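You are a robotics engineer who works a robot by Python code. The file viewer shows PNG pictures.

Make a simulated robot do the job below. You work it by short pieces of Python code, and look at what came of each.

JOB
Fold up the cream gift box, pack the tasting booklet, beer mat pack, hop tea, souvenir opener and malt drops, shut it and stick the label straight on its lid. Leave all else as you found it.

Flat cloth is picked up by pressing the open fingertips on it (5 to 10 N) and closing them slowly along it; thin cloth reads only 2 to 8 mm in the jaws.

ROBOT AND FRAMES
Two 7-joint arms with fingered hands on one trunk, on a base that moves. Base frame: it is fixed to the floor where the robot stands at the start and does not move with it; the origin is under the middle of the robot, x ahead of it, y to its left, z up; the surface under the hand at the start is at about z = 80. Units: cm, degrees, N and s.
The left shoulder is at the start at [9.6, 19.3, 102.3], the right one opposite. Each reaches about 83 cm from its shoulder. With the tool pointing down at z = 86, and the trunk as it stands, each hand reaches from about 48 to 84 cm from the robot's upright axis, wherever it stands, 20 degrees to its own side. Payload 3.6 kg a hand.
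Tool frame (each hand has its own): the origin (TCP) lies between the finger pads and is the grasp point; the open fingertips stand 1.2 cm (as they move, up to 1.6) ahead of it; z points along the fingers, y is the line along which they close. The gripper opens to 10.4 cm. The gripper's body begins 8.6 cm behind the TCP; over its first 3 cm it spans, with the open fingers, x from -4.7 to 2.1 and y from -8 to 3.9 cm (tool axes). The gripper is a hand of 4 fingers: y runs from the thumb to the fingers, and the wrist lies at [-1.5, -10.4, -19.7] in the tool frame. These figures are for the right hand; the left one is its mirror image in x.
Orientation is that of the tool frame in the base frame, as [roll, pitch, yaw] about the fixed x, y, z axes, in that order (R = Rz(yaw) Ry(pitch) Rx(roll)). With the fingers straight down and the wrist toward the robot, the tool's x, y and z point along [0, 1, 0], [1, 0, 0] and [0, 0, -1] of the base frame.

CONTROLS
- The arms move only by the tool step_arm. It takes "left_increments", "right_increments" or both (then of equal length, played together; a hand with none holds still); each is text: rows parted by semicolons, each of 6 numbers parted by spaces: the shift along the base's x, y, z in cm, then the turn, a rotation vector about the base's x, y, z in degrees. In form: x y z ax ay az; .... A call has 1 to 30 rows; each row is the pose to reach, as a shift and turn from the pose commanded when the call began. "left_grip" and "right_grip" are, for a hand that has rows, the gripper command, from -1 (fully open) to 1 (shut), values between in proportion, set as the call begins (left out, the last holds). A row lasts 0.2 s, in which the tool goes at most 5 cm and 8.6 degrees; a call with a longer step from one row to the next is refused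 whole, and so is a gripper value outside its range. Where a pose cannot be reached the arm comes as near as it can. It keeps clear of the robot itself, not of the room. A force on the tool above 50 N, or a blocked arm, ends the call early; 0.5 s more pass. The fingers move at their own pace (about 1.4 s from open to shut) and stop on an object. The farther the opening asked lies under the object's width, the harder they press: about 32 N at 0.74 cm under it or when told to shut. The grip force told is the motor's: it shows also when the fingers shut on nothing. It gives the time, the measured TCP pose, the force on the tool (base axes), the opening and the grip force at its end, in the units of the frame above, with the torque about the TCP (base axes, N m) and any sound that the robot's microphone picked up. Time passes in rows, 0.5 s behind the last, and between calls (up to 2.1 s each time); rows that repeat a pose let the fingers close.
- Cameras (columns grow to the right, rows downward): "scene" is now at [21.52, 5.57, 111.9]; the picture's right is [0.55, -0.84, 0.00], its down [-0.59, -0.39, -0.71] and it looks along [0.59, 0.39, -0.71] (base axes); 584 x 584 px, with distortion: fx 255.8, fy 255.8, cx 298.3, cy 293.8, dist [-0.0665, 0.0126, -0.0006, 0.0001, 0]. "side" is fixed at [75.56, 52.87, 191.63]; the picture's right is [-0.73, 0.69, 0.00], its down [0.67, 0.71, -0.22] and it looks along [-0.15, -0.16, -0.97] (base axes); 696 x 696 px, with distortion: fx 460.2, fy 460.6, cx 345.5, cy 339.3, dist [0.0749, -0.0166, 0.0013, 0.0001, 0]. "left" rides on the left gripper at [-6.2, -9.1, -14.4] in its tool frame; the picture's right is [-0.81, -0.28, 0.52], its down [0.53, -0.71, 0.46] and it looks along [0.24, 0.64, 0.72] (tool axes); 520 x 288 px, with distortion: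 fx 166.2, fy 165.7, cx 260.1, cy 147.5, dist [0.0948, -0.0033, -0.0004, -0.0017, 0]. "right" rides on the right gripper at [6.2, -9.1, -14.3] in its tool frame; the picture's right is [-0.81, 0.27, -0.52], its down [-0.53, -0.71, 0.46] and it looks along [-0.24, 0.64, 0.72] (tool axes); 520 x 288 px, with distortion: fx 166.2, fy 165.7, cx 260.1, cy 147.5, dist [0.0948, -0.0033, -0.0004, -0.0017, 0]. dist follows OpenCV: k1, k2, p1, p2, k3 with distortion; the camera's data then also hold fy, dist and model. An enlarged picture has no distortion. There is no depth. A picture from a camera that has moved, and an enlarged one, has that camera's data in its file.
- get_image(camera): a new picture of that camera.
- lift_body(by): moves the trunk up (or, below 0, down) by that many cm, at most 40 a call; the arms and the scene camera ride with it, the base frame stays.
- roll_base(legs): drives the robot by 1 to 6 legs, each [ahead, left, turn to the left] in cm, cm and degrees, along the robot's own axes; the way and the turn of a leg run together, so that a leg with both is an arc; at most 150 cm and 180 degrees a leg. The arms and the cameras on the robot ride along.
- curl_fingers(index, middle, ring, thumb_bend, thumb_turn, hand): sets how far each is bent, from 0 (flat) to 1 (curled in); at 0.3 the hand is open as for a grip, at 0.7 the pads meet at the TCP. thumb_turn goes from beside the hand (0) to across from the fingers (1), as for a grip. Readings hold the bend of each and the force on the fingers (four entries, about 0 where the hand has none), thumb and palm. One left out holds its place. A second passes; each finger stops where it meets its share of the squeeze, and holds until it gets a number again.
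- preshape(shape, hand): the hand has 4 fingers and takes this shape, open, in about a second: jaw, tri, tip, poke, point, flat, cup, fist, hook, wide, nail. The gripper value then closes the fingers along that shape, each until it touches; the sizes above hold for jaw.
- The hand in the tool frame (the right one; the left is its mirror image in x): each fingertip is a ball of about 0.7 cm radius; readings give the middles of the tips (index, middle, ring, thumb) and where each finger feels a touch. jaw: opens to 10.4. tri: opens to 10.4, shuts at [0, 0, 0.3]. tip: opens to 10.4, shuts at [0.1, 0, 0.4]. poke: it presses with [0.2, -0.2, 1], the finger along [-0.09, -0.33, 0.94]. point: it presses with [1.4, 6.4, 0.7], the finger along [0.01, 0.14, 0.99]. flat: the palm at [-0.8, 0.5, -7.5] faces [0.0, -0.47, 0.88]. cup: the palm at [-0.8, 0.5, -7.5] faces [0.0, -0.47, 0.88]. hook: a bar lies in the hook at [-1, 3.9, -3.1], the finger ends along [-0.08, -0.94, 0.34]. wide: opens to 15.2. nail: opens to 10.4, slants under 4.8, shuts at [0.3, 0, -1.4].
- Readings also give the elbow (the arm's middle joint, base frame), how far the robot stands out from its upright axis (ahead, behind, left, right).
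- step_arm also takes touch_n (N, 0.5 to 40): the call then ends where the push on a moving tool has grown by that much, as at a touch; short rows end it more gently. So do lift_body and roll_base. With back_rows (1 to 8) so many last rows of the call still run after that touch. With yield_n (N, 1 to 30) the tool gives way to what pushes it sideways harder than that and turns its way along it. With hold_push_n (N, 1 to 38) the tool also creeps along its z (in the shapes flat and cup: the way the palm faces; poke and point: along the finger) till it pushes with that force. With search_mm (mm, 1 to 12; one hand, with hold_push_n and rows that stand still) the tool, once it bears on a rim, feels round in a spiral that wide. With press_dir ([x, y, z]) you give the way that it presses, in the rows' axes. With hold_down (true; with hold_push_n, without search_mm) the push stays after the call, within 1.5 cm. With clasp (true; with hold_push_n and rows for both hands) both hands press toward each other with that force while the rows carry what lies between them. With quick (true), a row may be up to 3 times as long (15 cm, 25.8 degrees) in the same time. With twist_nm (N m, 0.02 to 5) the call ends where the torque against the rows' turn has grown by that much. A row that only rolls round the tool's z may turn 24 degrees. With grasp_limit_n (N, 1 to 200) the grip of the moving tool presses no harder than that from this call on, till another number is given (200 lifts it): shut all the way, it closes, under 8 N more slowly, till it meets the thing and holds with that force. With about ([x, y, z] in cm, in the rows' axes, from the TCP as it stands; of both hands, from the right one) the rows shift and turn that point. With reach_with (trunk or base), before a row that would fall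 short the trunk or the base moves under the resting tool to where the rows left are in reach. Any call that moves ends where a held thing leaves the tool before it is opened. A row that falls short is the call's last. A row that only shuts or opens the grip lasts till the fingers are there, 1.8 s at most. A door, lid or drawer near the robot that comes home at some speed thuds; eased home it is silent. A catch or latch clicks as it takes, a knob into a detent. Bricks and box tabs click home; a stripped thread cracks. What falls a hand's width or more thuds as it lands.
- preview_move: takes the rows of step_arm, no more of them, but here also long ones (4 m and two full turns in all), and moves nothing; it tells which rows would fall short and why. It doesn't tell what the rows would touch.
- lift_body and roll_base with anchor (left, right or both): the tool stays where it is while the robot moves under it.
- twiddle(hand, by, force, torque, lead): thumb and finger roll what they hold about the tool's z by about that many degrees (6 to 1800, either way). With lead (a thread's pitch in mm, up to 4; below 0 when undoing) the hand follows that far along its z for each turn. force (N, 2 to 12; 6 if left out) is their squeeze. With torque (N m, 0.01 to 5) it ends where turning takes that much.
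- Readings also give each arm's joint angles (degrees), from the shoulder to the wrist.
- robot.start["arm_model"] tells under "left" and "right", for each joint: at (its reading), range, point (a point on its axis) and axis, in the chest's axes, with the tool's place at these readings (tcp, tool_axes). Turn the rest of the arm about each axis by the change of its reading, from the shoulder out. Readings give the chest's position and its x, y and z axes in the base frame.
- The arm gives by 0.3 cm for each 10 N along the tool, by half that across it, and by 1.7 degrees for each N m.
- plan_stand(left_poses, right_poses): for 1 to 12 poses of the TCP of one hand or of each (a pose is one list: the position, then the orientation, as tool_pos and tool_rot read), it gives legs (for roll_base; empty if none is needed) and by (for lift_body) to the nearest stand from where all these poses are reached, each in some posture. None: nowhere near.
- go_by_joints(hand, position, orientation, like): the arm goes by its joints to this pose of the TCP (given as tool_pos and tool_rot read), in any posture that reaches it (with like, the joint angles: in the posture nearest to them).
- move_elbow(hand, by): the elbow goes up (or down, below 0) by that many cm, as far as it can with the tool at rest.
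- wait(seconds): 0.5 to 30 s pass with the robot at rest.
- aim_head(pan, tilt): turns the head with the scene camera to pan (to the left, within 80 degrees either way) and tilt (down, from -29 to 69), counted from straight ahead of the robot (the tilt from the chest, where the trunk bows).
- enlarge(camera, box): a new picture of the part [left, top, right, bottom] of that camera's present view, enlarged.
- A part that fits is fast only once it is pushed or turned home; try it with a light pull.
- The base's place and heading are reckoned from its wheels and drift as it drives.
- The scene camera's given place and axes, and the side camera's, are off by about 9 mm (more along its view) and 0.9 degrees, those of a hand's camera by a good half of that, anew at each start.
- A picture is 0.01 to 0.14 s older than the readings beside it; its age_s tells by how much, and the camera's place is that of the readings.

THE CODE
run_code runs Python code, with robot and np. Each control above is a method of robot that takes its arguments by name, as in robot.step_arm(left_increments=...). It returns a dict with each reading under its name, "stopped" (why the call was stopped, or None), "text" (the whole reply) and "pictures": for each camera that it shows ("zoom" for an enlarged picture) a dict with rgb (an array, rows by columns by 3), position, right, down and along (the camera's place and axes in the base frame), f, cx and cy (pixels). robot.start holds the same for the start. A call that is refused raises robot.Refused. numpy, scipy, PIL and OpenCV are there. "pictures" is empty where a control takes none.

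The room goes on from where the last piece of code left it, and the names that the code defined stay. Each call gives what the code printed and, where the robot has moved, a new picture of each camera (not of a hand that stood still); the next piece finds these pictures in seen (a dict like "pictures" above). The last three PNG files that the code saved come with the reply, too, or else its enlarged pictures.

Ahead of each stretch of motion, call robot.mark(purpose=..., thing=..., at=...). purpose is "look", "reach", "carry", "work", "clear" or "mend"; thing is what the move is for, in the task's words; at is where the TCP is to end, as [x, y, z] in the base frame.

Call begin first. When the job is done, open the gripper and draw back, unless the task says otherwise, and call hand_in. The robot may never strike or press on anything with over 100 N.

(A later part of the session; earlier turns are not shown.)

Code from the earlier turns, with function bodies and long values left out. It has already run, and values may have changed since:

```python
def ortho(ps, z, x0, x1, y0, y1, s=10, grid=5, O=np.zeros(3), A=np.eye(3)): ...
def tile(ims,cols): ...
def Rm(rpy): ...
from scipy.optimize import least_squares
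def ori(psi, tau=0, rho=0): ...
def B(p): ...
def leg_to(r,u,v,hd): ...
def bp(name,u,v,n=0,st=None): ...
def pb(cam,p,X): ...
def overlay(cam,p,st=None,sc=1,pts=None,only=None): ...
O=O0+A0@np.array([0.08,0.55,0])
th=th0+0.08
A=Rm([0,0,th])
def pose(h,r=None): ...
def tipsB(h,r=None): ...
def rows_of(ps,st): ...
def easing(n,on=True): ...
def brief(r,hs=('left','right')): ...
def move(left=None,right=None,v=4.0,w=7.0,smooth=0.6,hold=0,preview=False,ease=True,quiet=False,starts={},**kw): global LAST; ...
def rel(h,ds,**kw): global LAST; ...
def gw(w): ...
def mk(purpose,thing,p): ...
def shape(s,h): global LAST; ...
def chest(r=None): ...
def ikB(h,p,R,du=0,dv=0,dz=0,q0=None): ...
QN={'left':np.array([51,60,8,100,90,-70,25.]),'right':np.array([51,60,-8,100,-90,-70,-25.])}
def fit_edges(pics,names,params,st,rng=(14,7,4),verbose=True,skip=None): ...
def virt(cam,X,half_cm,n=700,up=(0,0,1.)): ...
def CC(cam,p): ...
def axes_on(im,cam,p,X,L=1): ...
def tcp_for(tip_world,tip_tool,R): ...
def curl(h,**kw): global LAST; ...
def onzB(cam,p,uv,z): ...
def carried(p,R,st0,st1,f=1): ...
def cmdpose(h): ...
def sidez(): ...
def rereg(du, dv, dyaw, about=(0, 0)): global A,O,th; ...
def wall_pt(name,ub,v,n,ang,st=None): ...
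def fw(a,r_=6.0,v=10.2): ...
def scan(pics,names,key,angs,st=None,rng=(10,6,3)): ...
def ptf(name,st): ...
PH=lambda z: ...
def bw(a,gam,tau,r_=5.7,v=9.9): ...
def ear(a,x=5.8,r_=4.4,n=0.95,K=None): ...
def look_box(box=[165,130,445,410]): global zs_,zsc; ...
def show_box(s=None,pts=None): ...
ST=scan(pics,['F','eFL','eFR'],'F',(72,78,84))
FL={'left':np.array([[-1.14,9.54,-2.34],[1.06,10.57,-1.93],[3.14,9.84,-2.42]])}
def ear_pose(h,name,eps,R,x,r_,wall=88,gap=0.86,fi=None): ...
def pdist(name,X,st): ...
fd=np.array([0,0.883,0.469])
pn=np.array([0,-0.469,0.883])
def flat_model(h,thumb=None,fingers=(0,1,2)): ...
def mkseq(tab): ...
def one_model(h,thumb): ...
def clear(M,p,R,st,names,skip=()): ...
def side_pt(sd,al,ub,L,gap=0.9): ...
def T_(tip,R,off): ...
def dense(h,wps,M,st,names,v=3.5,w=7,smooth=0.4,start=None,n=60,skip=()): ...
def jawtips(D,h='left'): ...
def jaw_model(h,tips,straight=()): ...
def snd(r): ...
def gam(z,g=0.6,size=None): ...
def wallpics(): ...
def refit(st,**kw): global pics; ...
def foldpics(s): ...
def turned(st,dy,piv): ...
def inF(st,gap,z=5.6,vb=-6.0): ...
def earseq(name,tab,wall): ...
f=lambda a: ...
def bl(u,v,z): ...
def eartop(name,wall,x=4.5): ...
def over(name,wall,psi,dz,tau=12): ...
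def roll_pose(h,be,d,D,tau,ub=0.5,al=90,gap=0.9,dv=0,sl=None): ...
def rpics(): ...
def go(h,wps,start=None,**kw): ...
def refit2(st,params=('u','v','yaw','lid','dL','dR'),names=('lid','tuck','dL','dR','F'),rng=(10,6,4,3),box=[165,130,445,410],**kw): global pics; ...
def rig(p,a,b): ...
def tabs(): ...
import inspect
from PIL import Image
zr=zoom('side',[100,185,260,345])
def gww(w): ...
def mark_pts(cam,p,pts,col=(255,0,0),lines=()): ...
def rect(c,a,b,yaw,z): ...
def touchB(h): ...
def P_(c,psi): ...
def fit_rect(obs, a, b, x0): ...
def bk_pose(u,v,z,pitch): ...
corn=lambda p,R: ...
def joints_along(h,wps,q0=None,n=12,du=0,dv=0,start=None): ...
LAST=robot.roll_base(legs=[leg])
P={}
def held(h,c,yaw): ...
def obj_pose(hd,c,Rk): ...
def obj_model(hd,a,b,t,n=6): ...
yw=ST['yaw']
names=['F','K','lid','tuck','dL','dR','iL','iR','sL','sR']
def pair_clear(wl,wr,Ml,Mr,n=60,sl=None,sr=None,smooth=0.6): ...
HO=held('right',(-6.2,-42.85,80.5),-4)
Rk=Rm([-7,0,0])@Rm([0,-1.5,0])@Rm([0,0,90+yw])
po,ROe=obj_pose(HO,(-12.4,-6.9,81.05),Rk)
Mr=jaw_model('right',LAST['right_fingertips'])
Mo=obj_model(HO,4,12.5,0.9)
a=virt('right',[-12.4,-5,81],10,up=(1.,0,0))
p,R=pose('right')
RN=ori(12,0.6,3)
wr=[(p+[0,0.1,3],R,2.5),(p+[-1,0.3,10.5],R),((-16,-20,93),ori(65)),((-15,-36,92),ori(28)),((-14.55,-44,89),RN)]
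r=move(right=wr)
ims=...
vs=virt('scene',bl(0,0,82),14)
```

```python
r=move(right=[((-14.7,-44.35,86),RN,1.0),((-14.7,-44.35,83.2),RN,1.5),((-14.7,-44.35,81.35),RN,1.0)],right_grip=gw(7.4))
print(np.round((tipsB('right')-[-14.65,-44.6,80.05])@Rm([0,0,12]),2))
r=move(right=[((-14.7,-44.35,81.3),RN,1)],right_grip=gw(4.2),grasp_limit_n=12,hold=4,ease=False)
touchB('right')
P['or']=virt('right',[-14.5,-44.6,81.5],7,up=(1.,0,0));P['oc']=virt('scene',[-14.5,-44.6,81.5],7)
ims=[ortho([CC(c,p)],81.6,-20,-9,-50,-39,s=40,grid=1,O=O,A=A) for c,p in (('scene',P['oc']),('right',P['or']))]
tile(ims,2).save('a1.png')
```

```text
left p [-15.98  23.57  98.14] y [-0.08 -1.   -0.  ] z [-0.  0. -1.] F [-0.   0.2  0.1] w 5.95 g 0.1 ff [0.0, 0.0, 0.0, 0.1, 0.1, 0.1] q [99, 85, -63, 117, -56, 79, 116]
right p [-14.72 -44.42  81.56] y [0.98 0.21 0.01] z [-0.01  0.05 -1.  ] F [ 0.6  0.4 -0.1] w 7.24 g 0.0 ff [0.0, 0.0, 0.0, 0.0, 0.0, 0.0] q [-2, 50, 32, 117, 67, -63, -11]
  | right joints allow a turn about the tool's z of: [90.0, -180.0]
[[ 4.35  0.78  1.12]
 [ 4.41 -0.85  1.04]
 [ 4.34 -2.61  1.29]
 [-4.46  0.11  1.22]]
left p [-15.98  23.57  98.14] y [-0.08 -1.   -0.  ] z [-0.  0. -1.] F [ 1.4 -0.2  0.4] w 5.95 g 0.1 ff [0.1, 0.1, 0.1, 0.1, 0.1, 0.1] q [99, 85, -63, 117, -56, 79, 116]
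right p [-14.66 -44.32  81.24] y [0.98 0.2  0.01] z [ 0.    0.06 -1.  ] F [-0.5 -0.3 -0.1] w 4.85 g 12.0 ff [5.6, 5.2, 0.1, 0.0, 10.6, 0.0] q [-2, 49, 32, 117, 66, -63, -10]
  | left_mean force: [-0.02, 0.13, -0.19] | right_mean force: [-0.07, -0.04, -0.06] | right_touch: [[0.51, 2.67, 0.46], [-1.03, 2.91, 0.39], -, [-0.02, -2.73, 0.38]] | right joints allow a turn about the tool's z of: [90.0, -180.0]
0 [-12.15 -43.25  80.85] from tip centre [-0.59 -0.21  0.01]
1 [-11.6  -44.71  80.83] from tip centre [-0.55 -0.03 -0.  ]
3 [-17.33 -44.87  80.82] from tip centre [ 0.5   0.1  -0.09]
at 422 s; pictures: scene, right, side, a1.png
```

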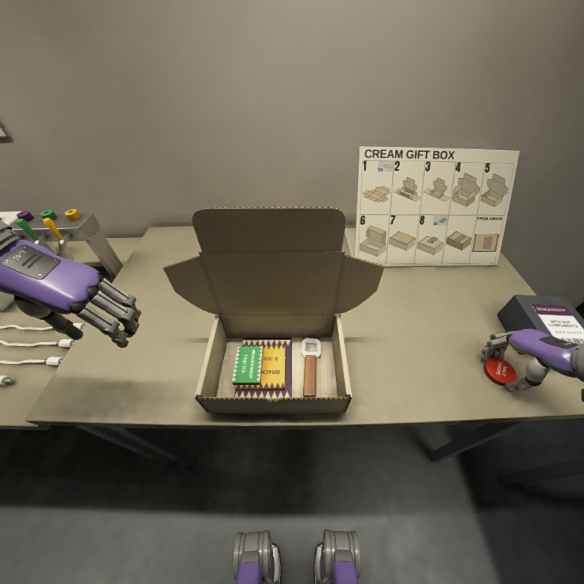

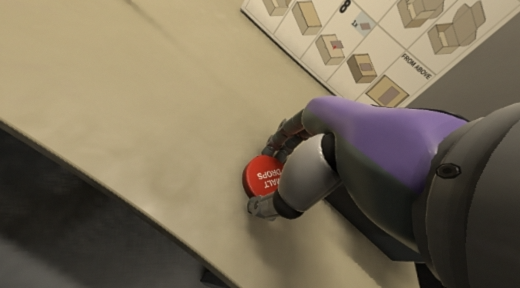

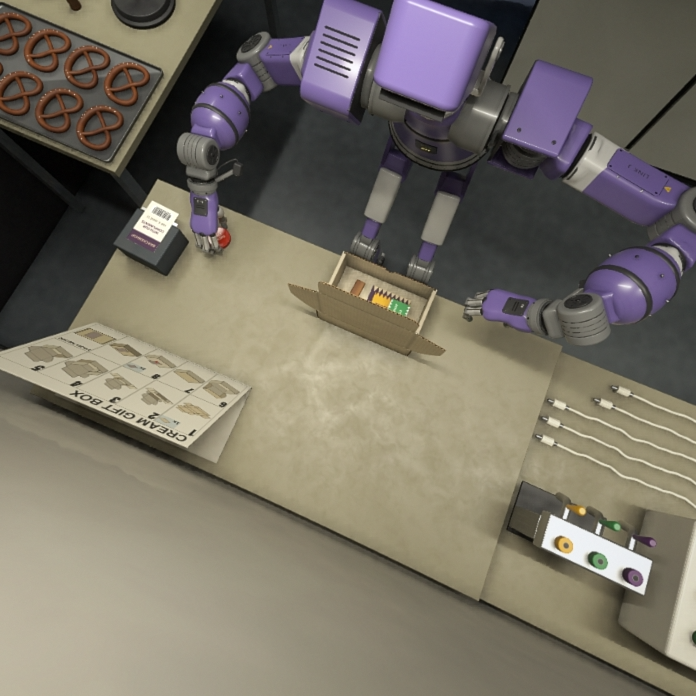

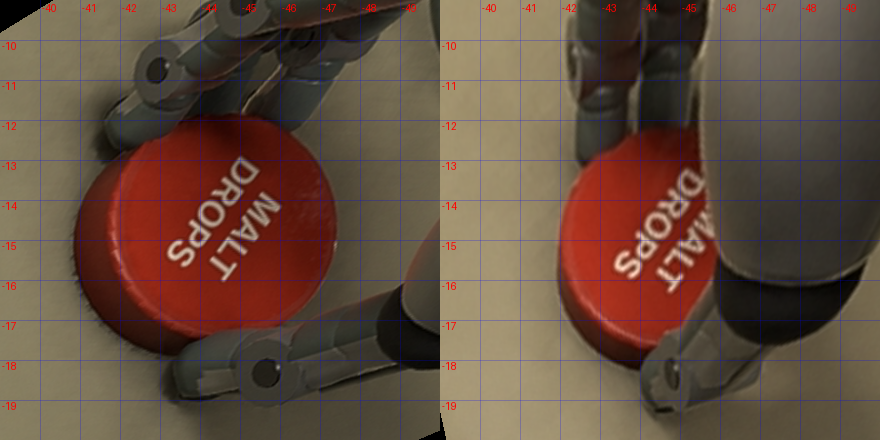

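```python
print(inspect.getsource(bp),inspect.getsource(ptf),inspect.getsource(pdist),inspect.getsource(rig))
def jt(h,wd):
    sx=1 if h=='left' else -1;y=wd/2+0.78
    return np.array([[-0.6*sx,y,0.44],[1.1*sx,y,0.42],[2.78*sx,y+0.05,0.04],[0,-y-0.03,0.3]])
def nrm(name,st): return bp(name,0,0,1,st)-bp(name,0,0,0,st)
st=dict(ST);print(bp('dL',26,16,0,st),nrm('dL',st),nrm('lid',st));st['dL']=90;print(bp('dL',26,16,0,st),nrm('dL',st))
st=dict(ST);st['lid']=45;print(bp('lid',31,0,0,st))
```

```text
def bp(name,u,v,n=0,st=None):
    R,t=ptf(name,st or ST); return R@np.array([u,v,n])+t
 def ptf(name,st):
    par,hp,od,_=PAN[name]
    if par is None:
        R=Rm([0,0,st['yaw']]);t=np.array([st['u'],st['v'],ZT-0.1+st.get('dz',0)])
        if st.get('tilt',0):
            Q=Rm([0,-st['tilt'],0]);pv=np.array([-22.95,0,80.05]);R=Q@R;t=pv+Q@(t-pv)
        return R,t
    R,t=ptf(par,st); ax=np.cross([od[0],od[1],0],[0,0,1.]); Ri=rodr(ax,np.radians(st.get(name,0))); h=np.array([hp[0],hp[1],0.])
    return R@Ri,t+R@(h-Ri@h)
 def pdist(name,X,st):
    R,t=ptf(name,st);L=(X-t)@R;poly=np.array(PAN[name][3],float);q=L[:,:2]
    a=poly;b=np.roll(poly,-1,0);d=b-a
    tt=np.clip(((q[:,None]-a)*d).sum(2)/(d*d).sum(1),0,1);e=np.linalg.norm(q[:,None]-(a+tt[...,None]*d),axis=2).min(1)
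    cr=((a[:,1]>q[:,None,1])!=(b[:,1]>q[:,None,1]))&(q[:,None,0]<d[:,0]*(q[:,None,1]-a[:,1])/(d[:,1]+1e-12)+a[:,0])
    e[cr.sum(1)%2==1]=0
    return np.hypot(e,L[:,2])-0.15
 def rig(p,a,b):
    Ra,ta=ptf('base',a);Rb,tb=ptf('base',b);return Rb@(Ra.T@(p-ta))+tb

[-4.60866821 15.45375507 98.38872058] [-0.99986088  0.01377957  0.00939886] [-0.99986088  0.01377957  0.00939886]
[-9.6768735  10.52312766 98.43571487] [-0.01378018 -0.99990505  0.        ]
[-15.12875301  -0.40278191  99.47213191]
at 422 s; pictures: none, as the robot has not moved
```

```python
from scipy.optimize import brentq
def Rl(h,psi,lean,tau=0):
    sg=1 if h=='left' else -1
    return Rm([0,0,ST['yaw']])@Rm([0,-lean,0])@ori(psi*sg,tau)
def flap_pose(h,phi,lean,wd=6.0,s=11.0,w=4.6,gap=0.75,off=0.87,st0=None,tau=0):
    sg=1 if h=='left' else -1;nm='dL' if h=='left' else 'dR'
    st=dict(st0 or ST);st[nm]=phi;T=jt(h,wd);c=bp(nm,15.75+s,sg*(11+w),-off,st);Rl_,tl_=ptf('lid',st)
    def f(psi):
        R=Rl(h,psi,lean,tau);X=c+(T[:3]-T[3])@R.T;return ((X-tl_)@Rl_)[:,2].min()-gap
    psi=brentq(f,-150,-50);R=Rl(h,psi,lean,tau);return c-R@T[3],R,psi,st
for lean in (12,20,28):
    print('lean',lean)
    for phi in (0,30,60,90,103):
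        p,R,psi,st=flap_pose('left',phi,lean);M=jaw_model('left',jt('left',6))
        o=clear(M,p,R,st,['lid','tuck','dL'],skip=[('lid','t2')])
        iks=[]
        for du in (0,-12):
            for q0 in (LAST['left_joint angles'],QN['left']):
                q,e,mg,pts=ikB('left',p,R,du,0,0,q0);iks.append('%.1f/%d'%(e,mg))
        print(phi,round(psi),np.round(p,1),o,iks,np.round(q).astype(int).tolist())
```

```text
lean 12
0 -121 [-5.8 11.8 99. ] {'lid': '0.3 c2', 'tuck': '-1.2 palm', 'dL': '-0.9 thumb'} ['0.0/33', '0.0/28', '0.0/26', '0.0/22'] [117, 34, -76, 63, 114, -93, -94]
30 -104 [-7.2 11.2 99.3] {'lid': '0.1 c2', 'tuck': '-0.4 palm', 'dL': '-0.7 thumb'} ['0.0/31', '0.0/32', '0.0/36', '0.0/30'] [108, 41, -63, 78, 106, -85, -72]
60 -89 [-8.2  9.7 99.5] {'lid': '0.0 c2', 'tuck': '0.2 palm', 'dL': '-0.5 thumb'} ['0.0/23', '0.0/23', '0.0/46', '0.0/36'] [101, 44, -55, 90, 97, -79, -52]
90 -81 [-8.8  7.6 99.6] {'lid': '-0.1 c2', 'tuck': '0.1 c2', 'dL': '-0.3 thumb'} ['0.0/14', '0.0/17', '0.0/31', '0.0/39'] [97, 43, -51, 96, 90, -76, -39]
103 -80 [-8.8  6.6 99.6] {'lid': '-0.1 c2', 'tuck': '0.1 c2', 'dL': '-0.2 thumb'} ['0.0/11', '0.0/17', '0.0/29', '0.0/39'] [97, 42, -52, 97, 88, -76, -36]
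lean 20
0 -122 [-5.8 11.8 98.7] {'lid': '0.4 c2', 'tuck': '-0.3 palm', 'dL': '-1.1 thumb'} ['0.0/34', '0.0/31', '0.0/32', '0.0/27'] [113, 39, -70, 74, 107, -87, -92]
30 -103 [-7.1 11.2 99.1] {'lid': '0.3 c2', 'tuck': '0.8 palm', 'dL': '-0.9 thumb'} ['0.0/25', '0.0/25', '0.0/42', '0.0/34'] [103, 44, -57, 87, 99, -80, -71]
60 -88 [-8.2  9.7 99.5] {'lid': '0.2 c2', 'tuck': '0.6 c2', 'dL': '-0.7 thumb'} ['0.0/16', '0.0/16', '0.0/43', '0.0/40'] [94, 46, -49, 98, 90, -75, -51]
90 -79 [-8.7  7.6 99.7] {'lid': '0.1 c2', 'tuck': '0.3 c2', 'dL': '-0.3 thumb'} ['0.0/11', '0.0/11', '0.0/27', '0.0/39'] [91, 45, -46, 104, 82, -72, -37]
103 -78 [-8.8  6.6 99.7] {'lid': '0.1 c2', 'tuck': '0.3 c2', 'dL': '-0.2 thumb'} ['0.0/8', '0.0/10', '0.0/25', '0.0/39'] [91, 44, -47, 105, 80, -72, -35]
lean 28
0 -122 [-5.7 11.8 98.4] {'lid': '0.6 c2', 'tuck': '0.9 palm', 'dL': '-0.9 thumb'} ['0.0/27', '0.0/27', '0.0/37', '0.0/32'] [108, 43, -65, 84, 100, -83, -91]
30 -103 [-7.1 11.2 99. ] {'lid': '0.5 c2', 'tuck': '1.5 c2', 'dL': '-1.0 thumb'} ['0.0/18', '0.0/18', '0.0/48', '0.0/38'] [96, 47, -51, 96, 92, -76, -70]
60 -86 [-8.1  9.8 99.6] {'lid': '0.3 c2', 'tuck': '0.8 c2', 'dL': '-0.8 thumb'} ['0.0/10', '0.0/10', '0.0/38', '0.0/38'] [88, 48, -43, 106, 82, -70, -49]
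90 -76 [-8.6  7.7 99.9] {'lid': '0.3 c2', 'tuck': '0.5 c2', 'dL': '-0.3 thumb'} ['0.0/5', '0.0/5', '0.0/23', '0.0/32'] [85, 46, -41, 112, 73, -68, -35]
103 -75 [-8.7  6.6 99.9] {'lid': '0.3 c2', 'tuck': '0.4 c2', 'dL': '-0.2 thumb'} ['0.0/4', '0.0/4', '0.0/22', '0.0/31'] [85, 45, -42, 112, 71, -68, -32]
at 422 s; pictures: none, as the robot has not moved
```

```python
P['ls']=virt('side',[-10,-57,88],11,up=(1.,0,0));P['lc']=virt('scene',[-10,-56,88],11);P['lr']=virt('right',[-12,-56,88],11)
Image.fromarray(P['ls']['rgb']).save('a1.png');Image.fromarray(P['lc']['rgb']).save('a2.png');Image.fromarray(P['lr']['rgb']).save('a3.png')
```

```text
at 422 s; pictures: a1.png, a2.png, a3.png
```

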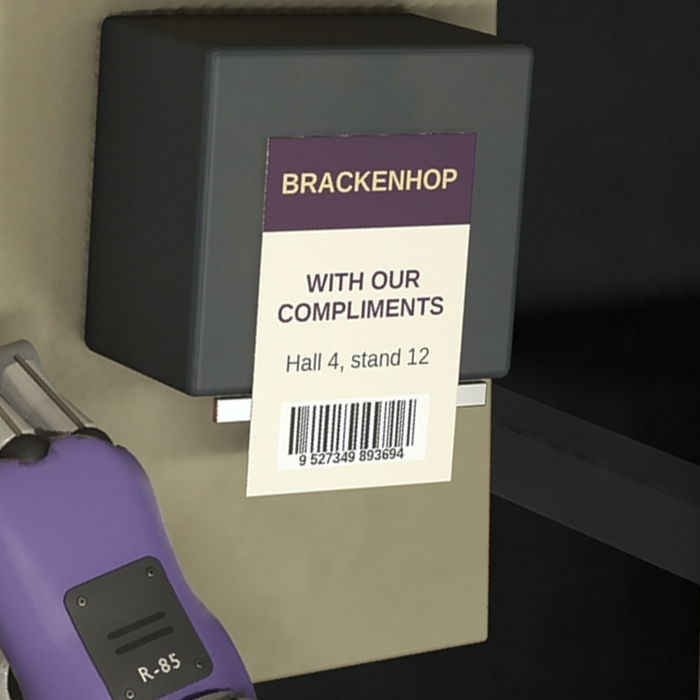

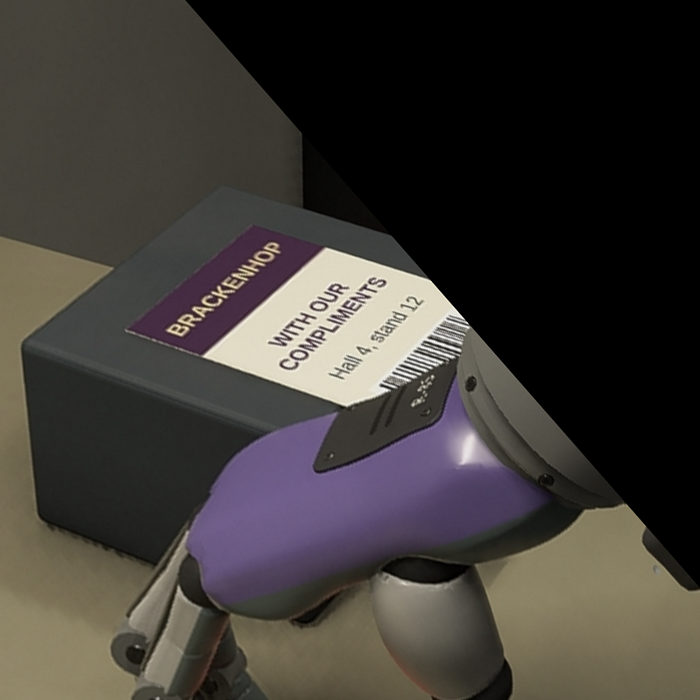

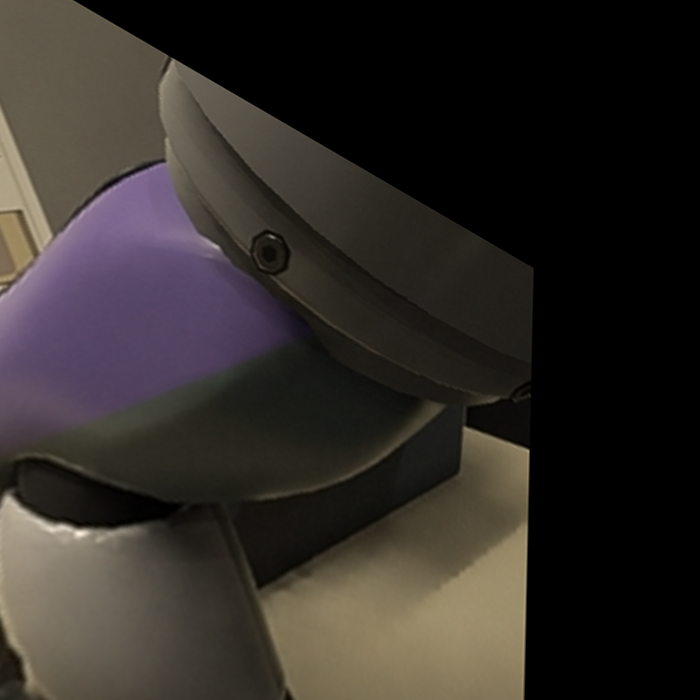

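View /workdir/runs/start0/sheet.png

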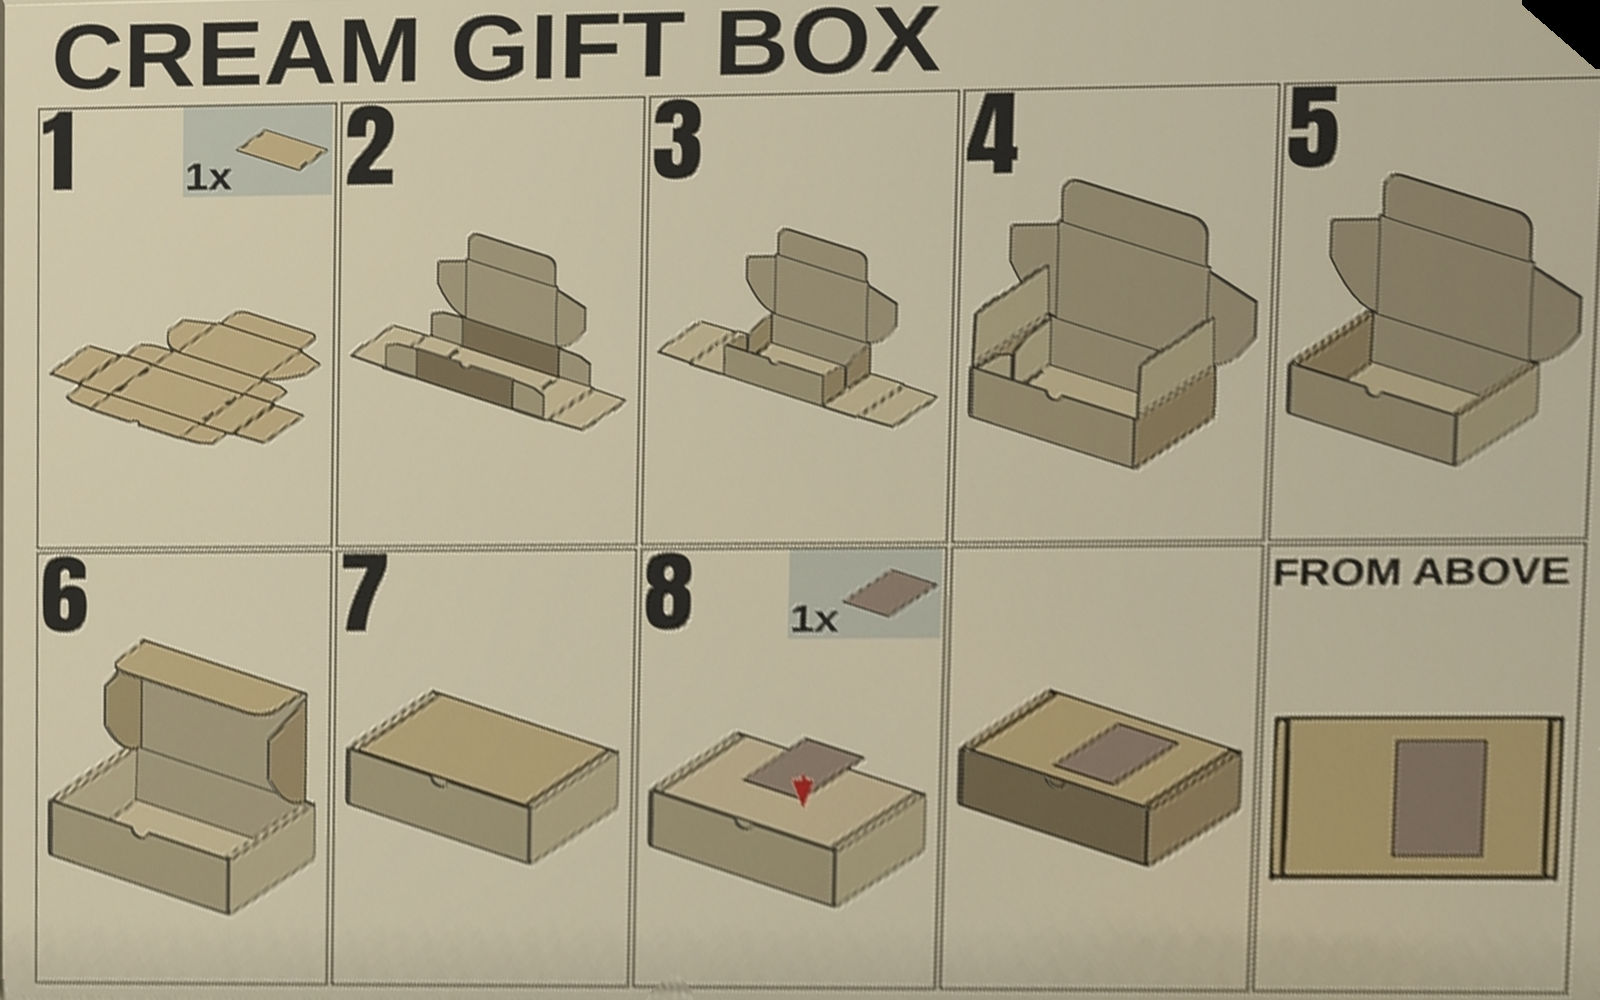

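```python
def tri(obs,x0):
    so=least_squares(lambda x:np.concatenate([pb(c,p,x)[0]-uv for c,p,uv in obs]),x0);return so.x,np.abs(so.fun).max()
for a,b in (((268,137),(127,332)),((476,132),(254,226)),((263,231),(203,356)),((470,224),(325,249)),((208,49),(24,343))):
    print(*[np.round(x,2) for x in tri([('side',P['ls'],a),('scene',P['lc'],b)],[-5,-56,89])])
for z in (88,88.5,89): print(z,np.round(onzB('side',P['ls'],np.array([(268,137),(476,132),(246,497),(451,480),(216,398),(216,422),(485,405),(190,394)],float),z),2)[:,:2].tolist())
```

```text
[ -2.95 -54.23  87.69] 1.04
[ -3.54 -61.81  87.7 ] 1.3
[ -5.87 -53.99  87.77] 0.86
[ -6.46 -61.54  87.75] 2.46
[ -0.12 -52.37  87.46] 1.84
88 [[-2.9, -54.09], [-3.5, -61.67], [-14.27, -53.23], [-14.84, -60.82], [-10.92, -52.19], [-11.69, -52.18], [-12.51, -62.1], [-10.67, -51.27]]
88.5 [[-2.79, -53.8], [-3.39, -61.35], [-14.1, -52.95], [-14.66, -60.5], [-10.77, -51.91], [-11.54, -51.9], [-12.35, -61.77], [-10.52, -51.0]]
89 [[-2.67, -53.51], [-3.27, -61.02], [-13.93, -52.66], [-14.49, -60.18], [-10.62, -51.63], [-11.38, -51.63], [-12.19, -61.45], [-10.37, -50.73]]
at 422 s; pictures: none, as the robot has not moved
```

```python
def carry_lid(p,R,stA,stB):
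    Ra,ta=ptf('lid',stA);Rb_,tb=ptf('lid',stB);Q=Rb_@Ra.T;return Q@(p-ta)+tb,Q@R
def pinch_pose(h,phi,lean,s=11.0,w=4.8,st0=None):
    sg=1 if h=='left' else -1;nm='dL' if h=='left' else 'dR';st=dict(st0 or ST);st[nm]=phi
    Rf,tf=ptf(nm,st);y=Rf[:,2];z=-(np.cos(np.radians(lean))*Rf[:,0]+np.sin(np.radians(lean))*Rf[:,1]*sg);R=np.stack([np.cross(y,z),y,z],1)
    return bp(nm,15.75+s,sg*(11+w),0,st)-R@[0,0,0.35],R,st
K={'left':{},'right':{}}
for h in K:
    K[h]['f0']=flap_pose(h,0,25)[:2];K[h]['f103']=flap_pose(h,103,25)[:2]
    p,R,st=pinch_pose(h,103,15);K[h]['pin']=(p,R);s2=dict(st);s2['lid']=45;K[h]['swing']=carry_lid(p,R,st,s2)
K['right']['tin']=(np.array([-12.3,-0.3,83.4]),ori(15,0.6,3))
K['right']['tk0']=(np.array([-13.5,-2,104.5]),ori(10,0));K['right']['tk1']=(np.array([-15,-2,92]),ori(5,0))
K['right']['lab0']=(np.array([-13.7,-57.2,87.7]),ori(-4,80));K['right']['lab1']=(np.array([-17.8,-2.4,90]),ori(0,72))
K['right']['lab0b']=(np.array([-13.7,-57.2,87.7]),ori(16,80));K['right']['lab1b']=(np.array([-17.8,-2.4,90]),ori(20,72))
print('FL',FL,'fd',fd,'pn',pn)
for du,dz in ((-12,0),(-17,0),(-17,-6),(-22,-6)):
    print('du',du,'dz',dz)
    for h in K:
        o=[]
        for k,(p,R) in K[h].items():
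            q,e,mg,pts=ikB(h,p,R,du,0,dz,QN[h] if h=='left' else np.array([69,22,-55,110,65,-78,-23.]));o.append('%s %.1f/%d'%(k,e,mg))
            if k=='lab1': o.append(str(np.round(q).astype(int).tolist())+str(np.round(pts[3]).tolist()))
        print('  ',h,', '.join(o))
```

```text
FL {'left': array([[-1.14,  9.54, -2.34],
       [ 1.06, 10.57, -1.93],
       [ 3.14,  9.84, -2.42]]), 'right': array([[ 1.14,  9.54, -2.34],
       [-1.06, 10.57, -1.93],
       [-3.14,  9.84, -2.42]])} fd [0.    0.883 0.469] pn [ 0.    -0.469  0.883]
du -12 dz 0
   left f0 0.0/30, f103 0.0/34, pin 0.0/39, swing 0.0/5
   right f0 0.0/33, f103 0.0/34, pin 0.0/40, swing 0.0/4, tin 0.0/31, tk0 0.0/29, tk1 0.0/24, lab0 0.0/51, lab1 0.0/12, [7, -11, -29, 111, 36, 25, -60][-66.0, -15.0, 86.0], lab0b 0.0/26, lab1b 0.0/25
du -17 dz 0
   left f0 0.0/28, f103 0.0/45, pin 0.0/39, swing 0.0/15
   right f0 0.0/30, f103 0.0/45, pin 0.0/40, swing 0.0/14, tin 0.0/36, tk0 0.0/29, tk1 0.0/25, lab0 0.0/52, lab1 0.0/10, [16, -12, -26, 104, 41, 23, -62][-67.0, -15.0, 85.0], lab0b 1.3/17, lab1b 0.0/24
du -17 dz -6
   left f0 0.0/24, f103 0.0/41, pin 0.0/35, swing 0.0/11
   right f0 0.0/27, f103 0.0/42, pin 0.0/37, swing 0.0/11, tin 0.0/32, tk0 0.0/28, tk1 0.0/27, lab0 0.0/60, lab1 1.5/0, [12, -23, -20, 114, 13, 8, -45][-68.0, -10.0, 81.0], lab0b 0.0/34, lab1b 0.0/21
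du -22 dz -6
   left f0 0.0/10, f103 0.0/41, pin 0.0/34, swing 0.0/22
   right f0 0.0/21, f103 0.0/42, pin 0.0/36, swing 0.0/22, tin 0.0/35, tk0 0.0/29, tk1 0.0/28, lab0 0.0/56, lab1 2.6/0, [22, -23, -15, 107, 12, 7, -43][-68.0, -10.0, 81.0], lab0b 0.6/2, lab1b 0.0/21
at 422 s; pictures: none, as the robot has not moved
```

```python
HN=held('right',(-14.7,-44.7,80.8),12)
pn_,RNe=obj_pose(HN,(-12.3,-0.55,82.9),Rm([0,0,22]));print(pn_,np.round(RNe,2))
Mr=jaw_model('right',LAST['right_fingertips'])
p,R=pose('right')
wr=[(p+[0,0,1.5],R,0.9),(p+[0.3,1,7],R),((-13.6,-30,92),Rm([0,0,10])@R),((-13.3,-14,92.3),Rm([0,0,10])@RNe),(pn_+[-0.5,-2,8.6],Rm([0,0,6])@RNe),(pn_+[-0.3,-0.2,5],RNe,2.5),(pn_+[0,-0.1,2],RNe,2),(pn_+[0,0,0.5],RNe,1.0)]
dense('right',wr,Mr,ST,names,n=80)
print(np.round(np.array(LAST['right_fingertips'])@RNe.T+pn_,2))
move(right=wr,preview=True)
```

```text
[-12.33014483  -0.16814043  83.34      ] [[-0.37  0.93 -0.01]
 [ 0.93  0.37  0.06]
 [ 0.06  0.01 -1.  ]]
{'F': (4.0, 'thumb', 0.97), 'K': (0.4, 'c1', 0.97), 'lid': (0.5, 'c1', 0.91), 'tuck': (4.5, 'palm', 0.66), 'dL': (7.9, 'c0', 0.94), 'dR': (1.2, 'c2', 0.61), 'iL': (7.6, 'c0', 0.99), 'iR': (2.6, 'thumb', 0.65), 'sL': (7.7, 'c0', 0.94), 'sR': (2.6, 'thumb', 0.65)}
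[[ -9.5    1.63  82.94]
 [ -8.71   0.1   82.94]
 [ -8.69  -1.78  83.12]
 [-15.34  -1.36  83.01]]
20 rows: every row is in reach
right fingertips at the last pose, as now bent (base frame): [[48.7, 38.3, 83.4], [50.1, 37.2, 83.3], [50.9, 35.6, 83.5], [44.7, 33.3, 83.3]]
at 422 s; pictures: scene, side
```

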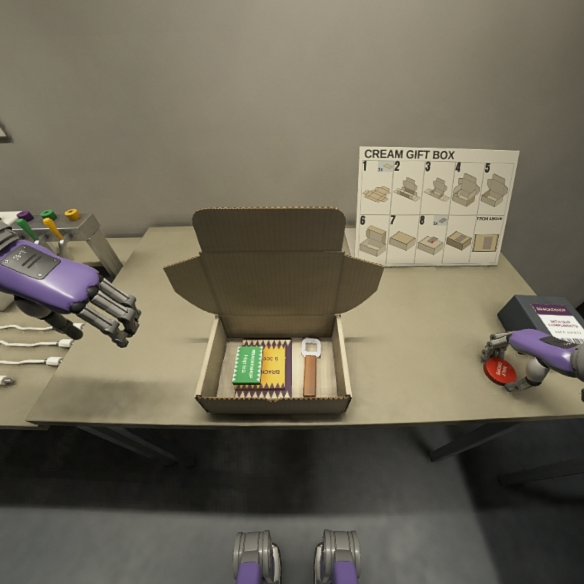

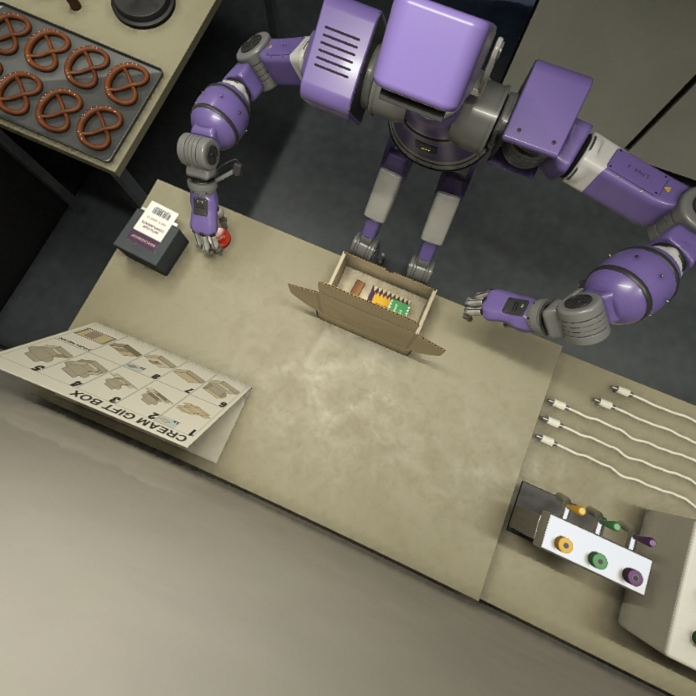

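```python
pn_,RNe=obj_pose(HN,(-13.3,-0.6,82.9),Rm([0,0,18]))
wr=[(p+[0,0,1.5],R,0.9),(p+[0.3,1,7],R),((-14.4,-30,92),Rm([0,0,10])@R),((-14.4,-14,92.3),Rm([0,0,10])@RNe),(pn_+[-0.5,-2,8.6],Rm([0,0,6])@RNe),(pn_+[-0.3,-0.2,5],RNe,2.5),(pn_+[0,-0.1,2],RNe,2),(pn_+[0,0,0.5],RNe,1.0)]
dense('right',wr,Mr,ST,names,n=80)
mk('carry','malt drops',pn_)
r=move(right=wr)
if not r['stopped']:
    r=move(right=[(pn_+[0,0,-0.5],RNe,0.3)],touch_n=2.5,ease=False)
a=virt('right',[-13,0,82],9,up=(1.,0,0));Image.fromarray(a['rgb']).save('a1.png')
```

```text
{'F': (2.9, 'thumb', 1.0), 'K': (1.3, 'c1', 0.99), 'lid': (1.4, 'c1', 0.92), 'tuck': (5.4, 'palm', 0.66), 'dL': (8.5, 'c0', 0.96), 'dR': (2.3, 'c2', 0.54), 'iL': (8.0, 'c0', 0.96), 'iR': (2.6, 'thumb', 0.65), 'sL': (8.0, 'c0', 0.96), 'sR': (2.6, 'thumb', 0.65)}
left p [-15.98  23.56  98.14] y [-0.08 -1.   -0.  ] z [-0.  0. -1.] F [ 0.1 -0.1  0.9] w 5.95 g 0.1 ff [0.1, 0.0, 0.0, 0.0, 0.0, 0.0] q [98, 85, -63, 117, -56, 79, 116]
right p [-14.57 -25.39  91.74] y [0.92 0.4  0.01] z [-0.01  0.06 -1.  ] F [0.4 0.2 0.1] w 4.85 g 11.9 ff [5.9, 5.1, 0.1, 0.0, 10.7, 0.0] q [28, 69, 0, 144, 60, -71, 29]
  | right_touch: [[0.5, 2.77, 0.39], [-1.07, 2.96, 0.48], -, [0.03, -2.55, 0.42]] | right hand out of reach, approached as far as the arm can: row 9 (row 9: joint 4 at its end (1 is at the shoulder); short by 2.0 cm and 1.0 degrees) | right joints allow a turn about the tool's z of: [0.0, -220.0]
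left p [-15.98  23.57  98.14] y [-0.08 -1.   -0.  ] z [-0.  0. -1.] F [ 0.1 -0.  -0.7] w 5.95 g 0.0 ff [0.0, 0.1, 0.1, 0.0, 0.0, 0.0] q [98, 85, -63, 117, -56, 79, 116]
right p [-13.4  -19.61  89.73] y [0.92 0.39 0.01] z [-0.02  0.06 -1.  ] F [ 0.4 -1.1 -0.5] w 4.77 g 12.0 ff [4.7, 5.2, 0.2, 0.0, 10.6, 0.0] q [45, 54, -22, 144, 48, -83, 35]
  | right_touch: [[0.52, 2.73, 0.44], [-1.12, 2.95, 0.41], -, [0.04, -2.68, 0.39]] | right hand out of reach, approached as far as the arm can: row 12 (row 12: joint 4 at its end (1 is at the shoulder); short by 0.4 cm and 0.0 degrees) | right joints allow a turn about the tool's z of: [0.0, -230.0]
at 430 s; pictures: scene, right, side, a1.png
```

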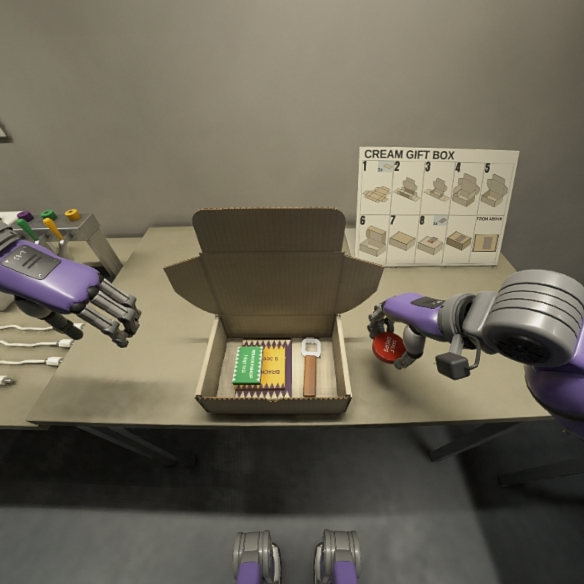

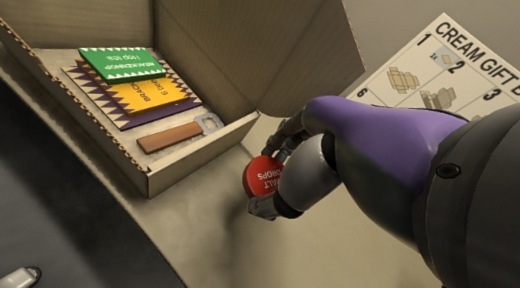

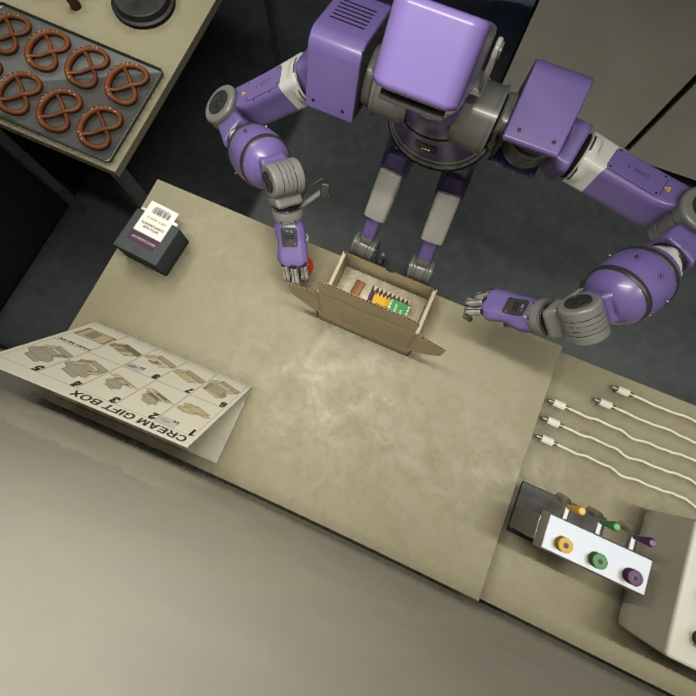

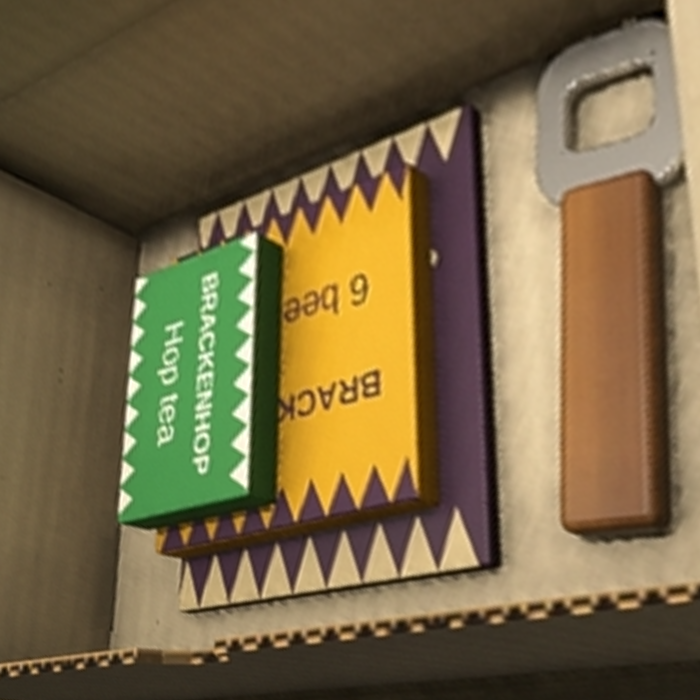

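```python
def ok(r): return not r.get('stopped') and 'out of reach' not in r['text']
x,y,h0=LAST['robot x, y, heading'];rb=B([x,y,0]);print(rb,h0-th)
leg=leg_to(LAST,-70.5,0.0,0);print(leg)
mk('carry','malt drops',pose('right')[0])
LAST=robot.roll_base(legs=[leg],anchor='both');brief(LAST);x,y,h0=LAST['robot x, y, heading'];print(B([x,y,0]),h0-th)
vs=virt('scene',bl(0,0,92),22);overlay('scene',vs,ST).save('a1.png')
vr=virt('right',bl(0,0,84),16);overlay('right',vr,ST).save('a2.png')
overlay('side',sidez(),ST).save('a3.png')
```

```text
[-52.78111745  -3.70562535   0.        ] -0.4722429599426725
[-17.73405348312816, 3.632583135544504, 0.4722429599426725]
left p [-16.56  23.3   98.13] y [-0.09 -1.    0.  ] z [-0. -0. -1.] F [-0.1  0.7  0.5] w 5.95 g 0.0 ff [0.1, 0.0, 0.0, 0.0, 0.0, 0.0] q [107, 49, -64, 74, -67, 91, 111]
right p [-14.12 -19.84  89.68] y [0.92 0.38 0.01] z [-0.02  0.06 -1.  ] F [0.7 0.1 0.2] w 4.77 g 12.2 ff [5.0, 5.3, 0.1, 0.0, 10.8, 0.0] q [68, 42, -28, 103, 53, -78, 11]
  | right_touch: [[0.43, 2.79, 0.31], [-1.09, 2.83, 0.41], -, [0.07, -2.58, 0.42]]
[-70.94088611   0.16802955   0.        ] 0.1277570400573289
at 434 s; pictures: scene, right, left, side, a1.png, a2.png, a3.png
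```

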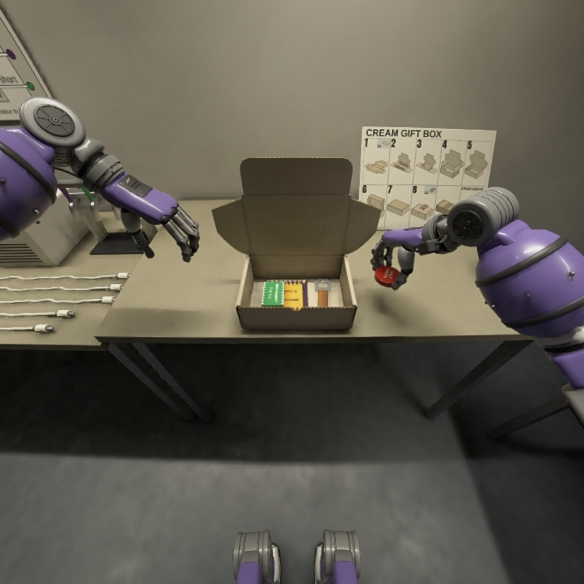

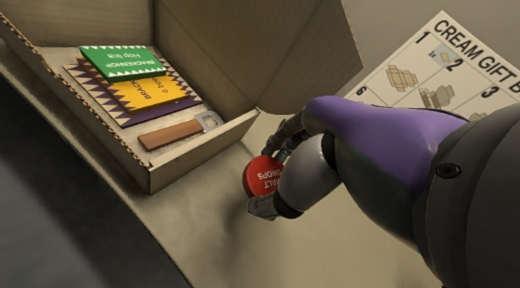

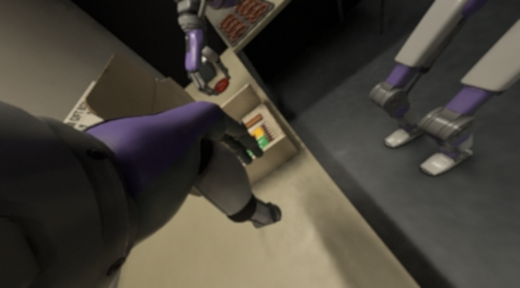

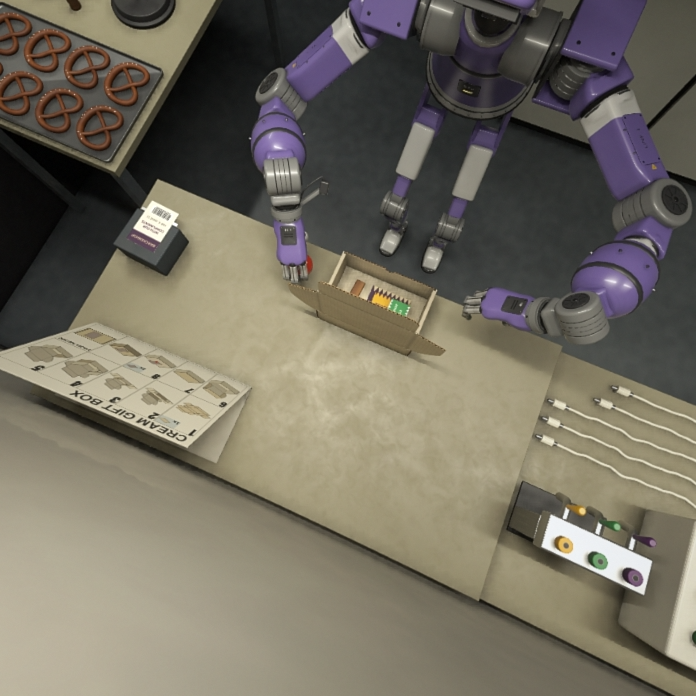

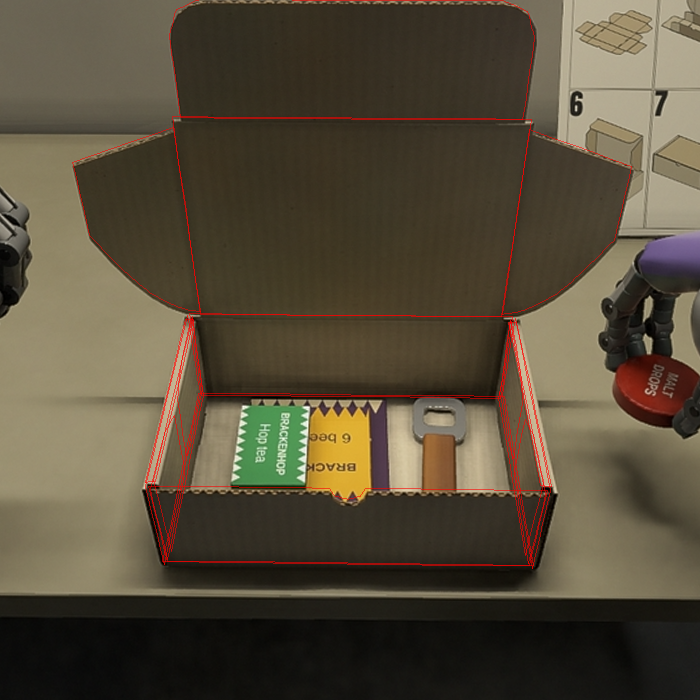

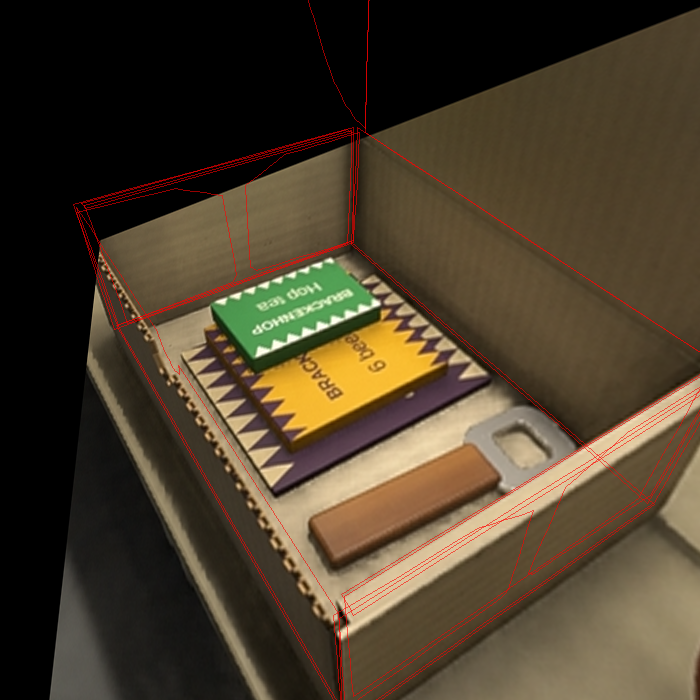

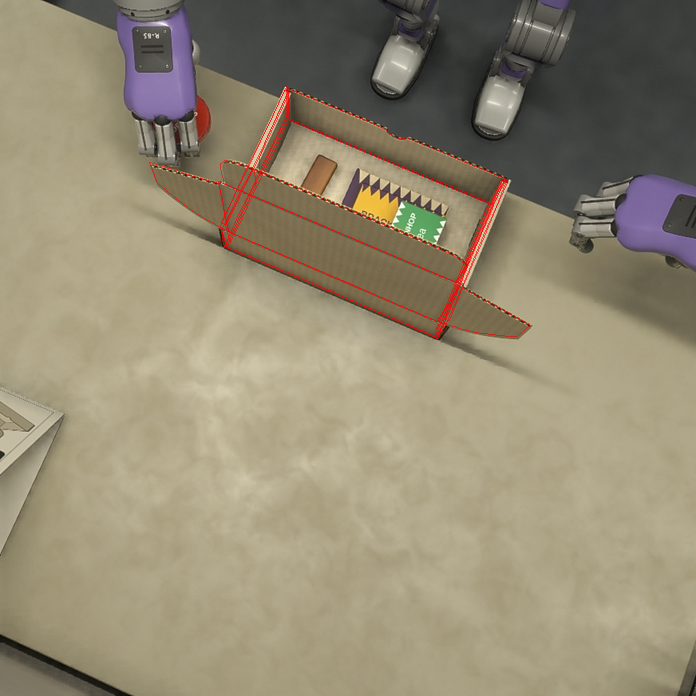

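```python
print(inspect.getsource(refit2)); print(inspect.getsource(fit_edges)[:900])
sa=fit_edges([('scene',vs)],('lid','tuck','dL','dR','F'),('u','v','yaw'),dict(ST),rng=(8,5,3))
sb=fit_edges([('side',sidez())],('lid','tuck','dL','dR','F'),('u','v','yaw'),dict(ST),rng=(6,4,3))
print({k:round(float(sa[k]),2) for k in ('u','v','yaw')},{k:round(float(sb[k]),2) for k in ('u','v','yaw')})
```

```text
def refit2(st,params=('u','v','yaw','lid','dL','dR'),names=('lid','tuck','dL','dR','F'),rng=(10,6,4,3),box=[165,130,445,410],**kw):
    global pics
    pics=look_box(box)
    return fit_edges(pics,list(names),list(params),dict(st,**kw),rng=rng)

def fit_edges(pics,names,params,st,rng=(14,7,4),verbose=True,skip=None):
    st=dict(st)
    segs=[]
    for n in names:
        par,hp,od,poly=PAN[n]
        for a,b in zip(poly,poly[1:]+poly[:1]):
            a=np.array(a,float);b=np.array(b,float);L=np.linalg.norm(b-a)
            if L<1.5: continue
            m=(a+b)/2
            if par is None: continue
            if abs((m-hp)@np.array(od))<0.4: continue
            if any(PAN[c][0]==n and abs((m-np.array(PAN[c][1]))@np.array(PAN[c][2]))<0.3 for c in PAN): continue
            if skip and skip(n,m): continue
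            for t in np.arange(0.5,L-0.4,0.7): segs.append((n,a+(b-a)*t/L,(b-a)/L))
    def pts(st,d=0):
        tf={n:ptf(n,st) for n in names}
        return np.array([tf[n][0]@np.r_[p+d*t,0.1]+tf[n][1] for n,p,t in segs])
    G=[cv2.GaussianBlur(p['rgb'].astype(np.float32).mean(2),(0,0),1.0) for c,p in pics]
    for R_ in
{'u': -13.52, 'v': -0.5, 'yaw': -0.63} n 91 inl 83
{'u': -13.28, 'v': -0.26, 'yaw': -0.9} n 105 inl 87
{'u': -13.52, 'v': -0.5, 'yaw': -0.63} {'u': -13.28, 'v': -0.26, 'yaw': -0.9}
at 434 s; pictures: 1023_zoom.png
```

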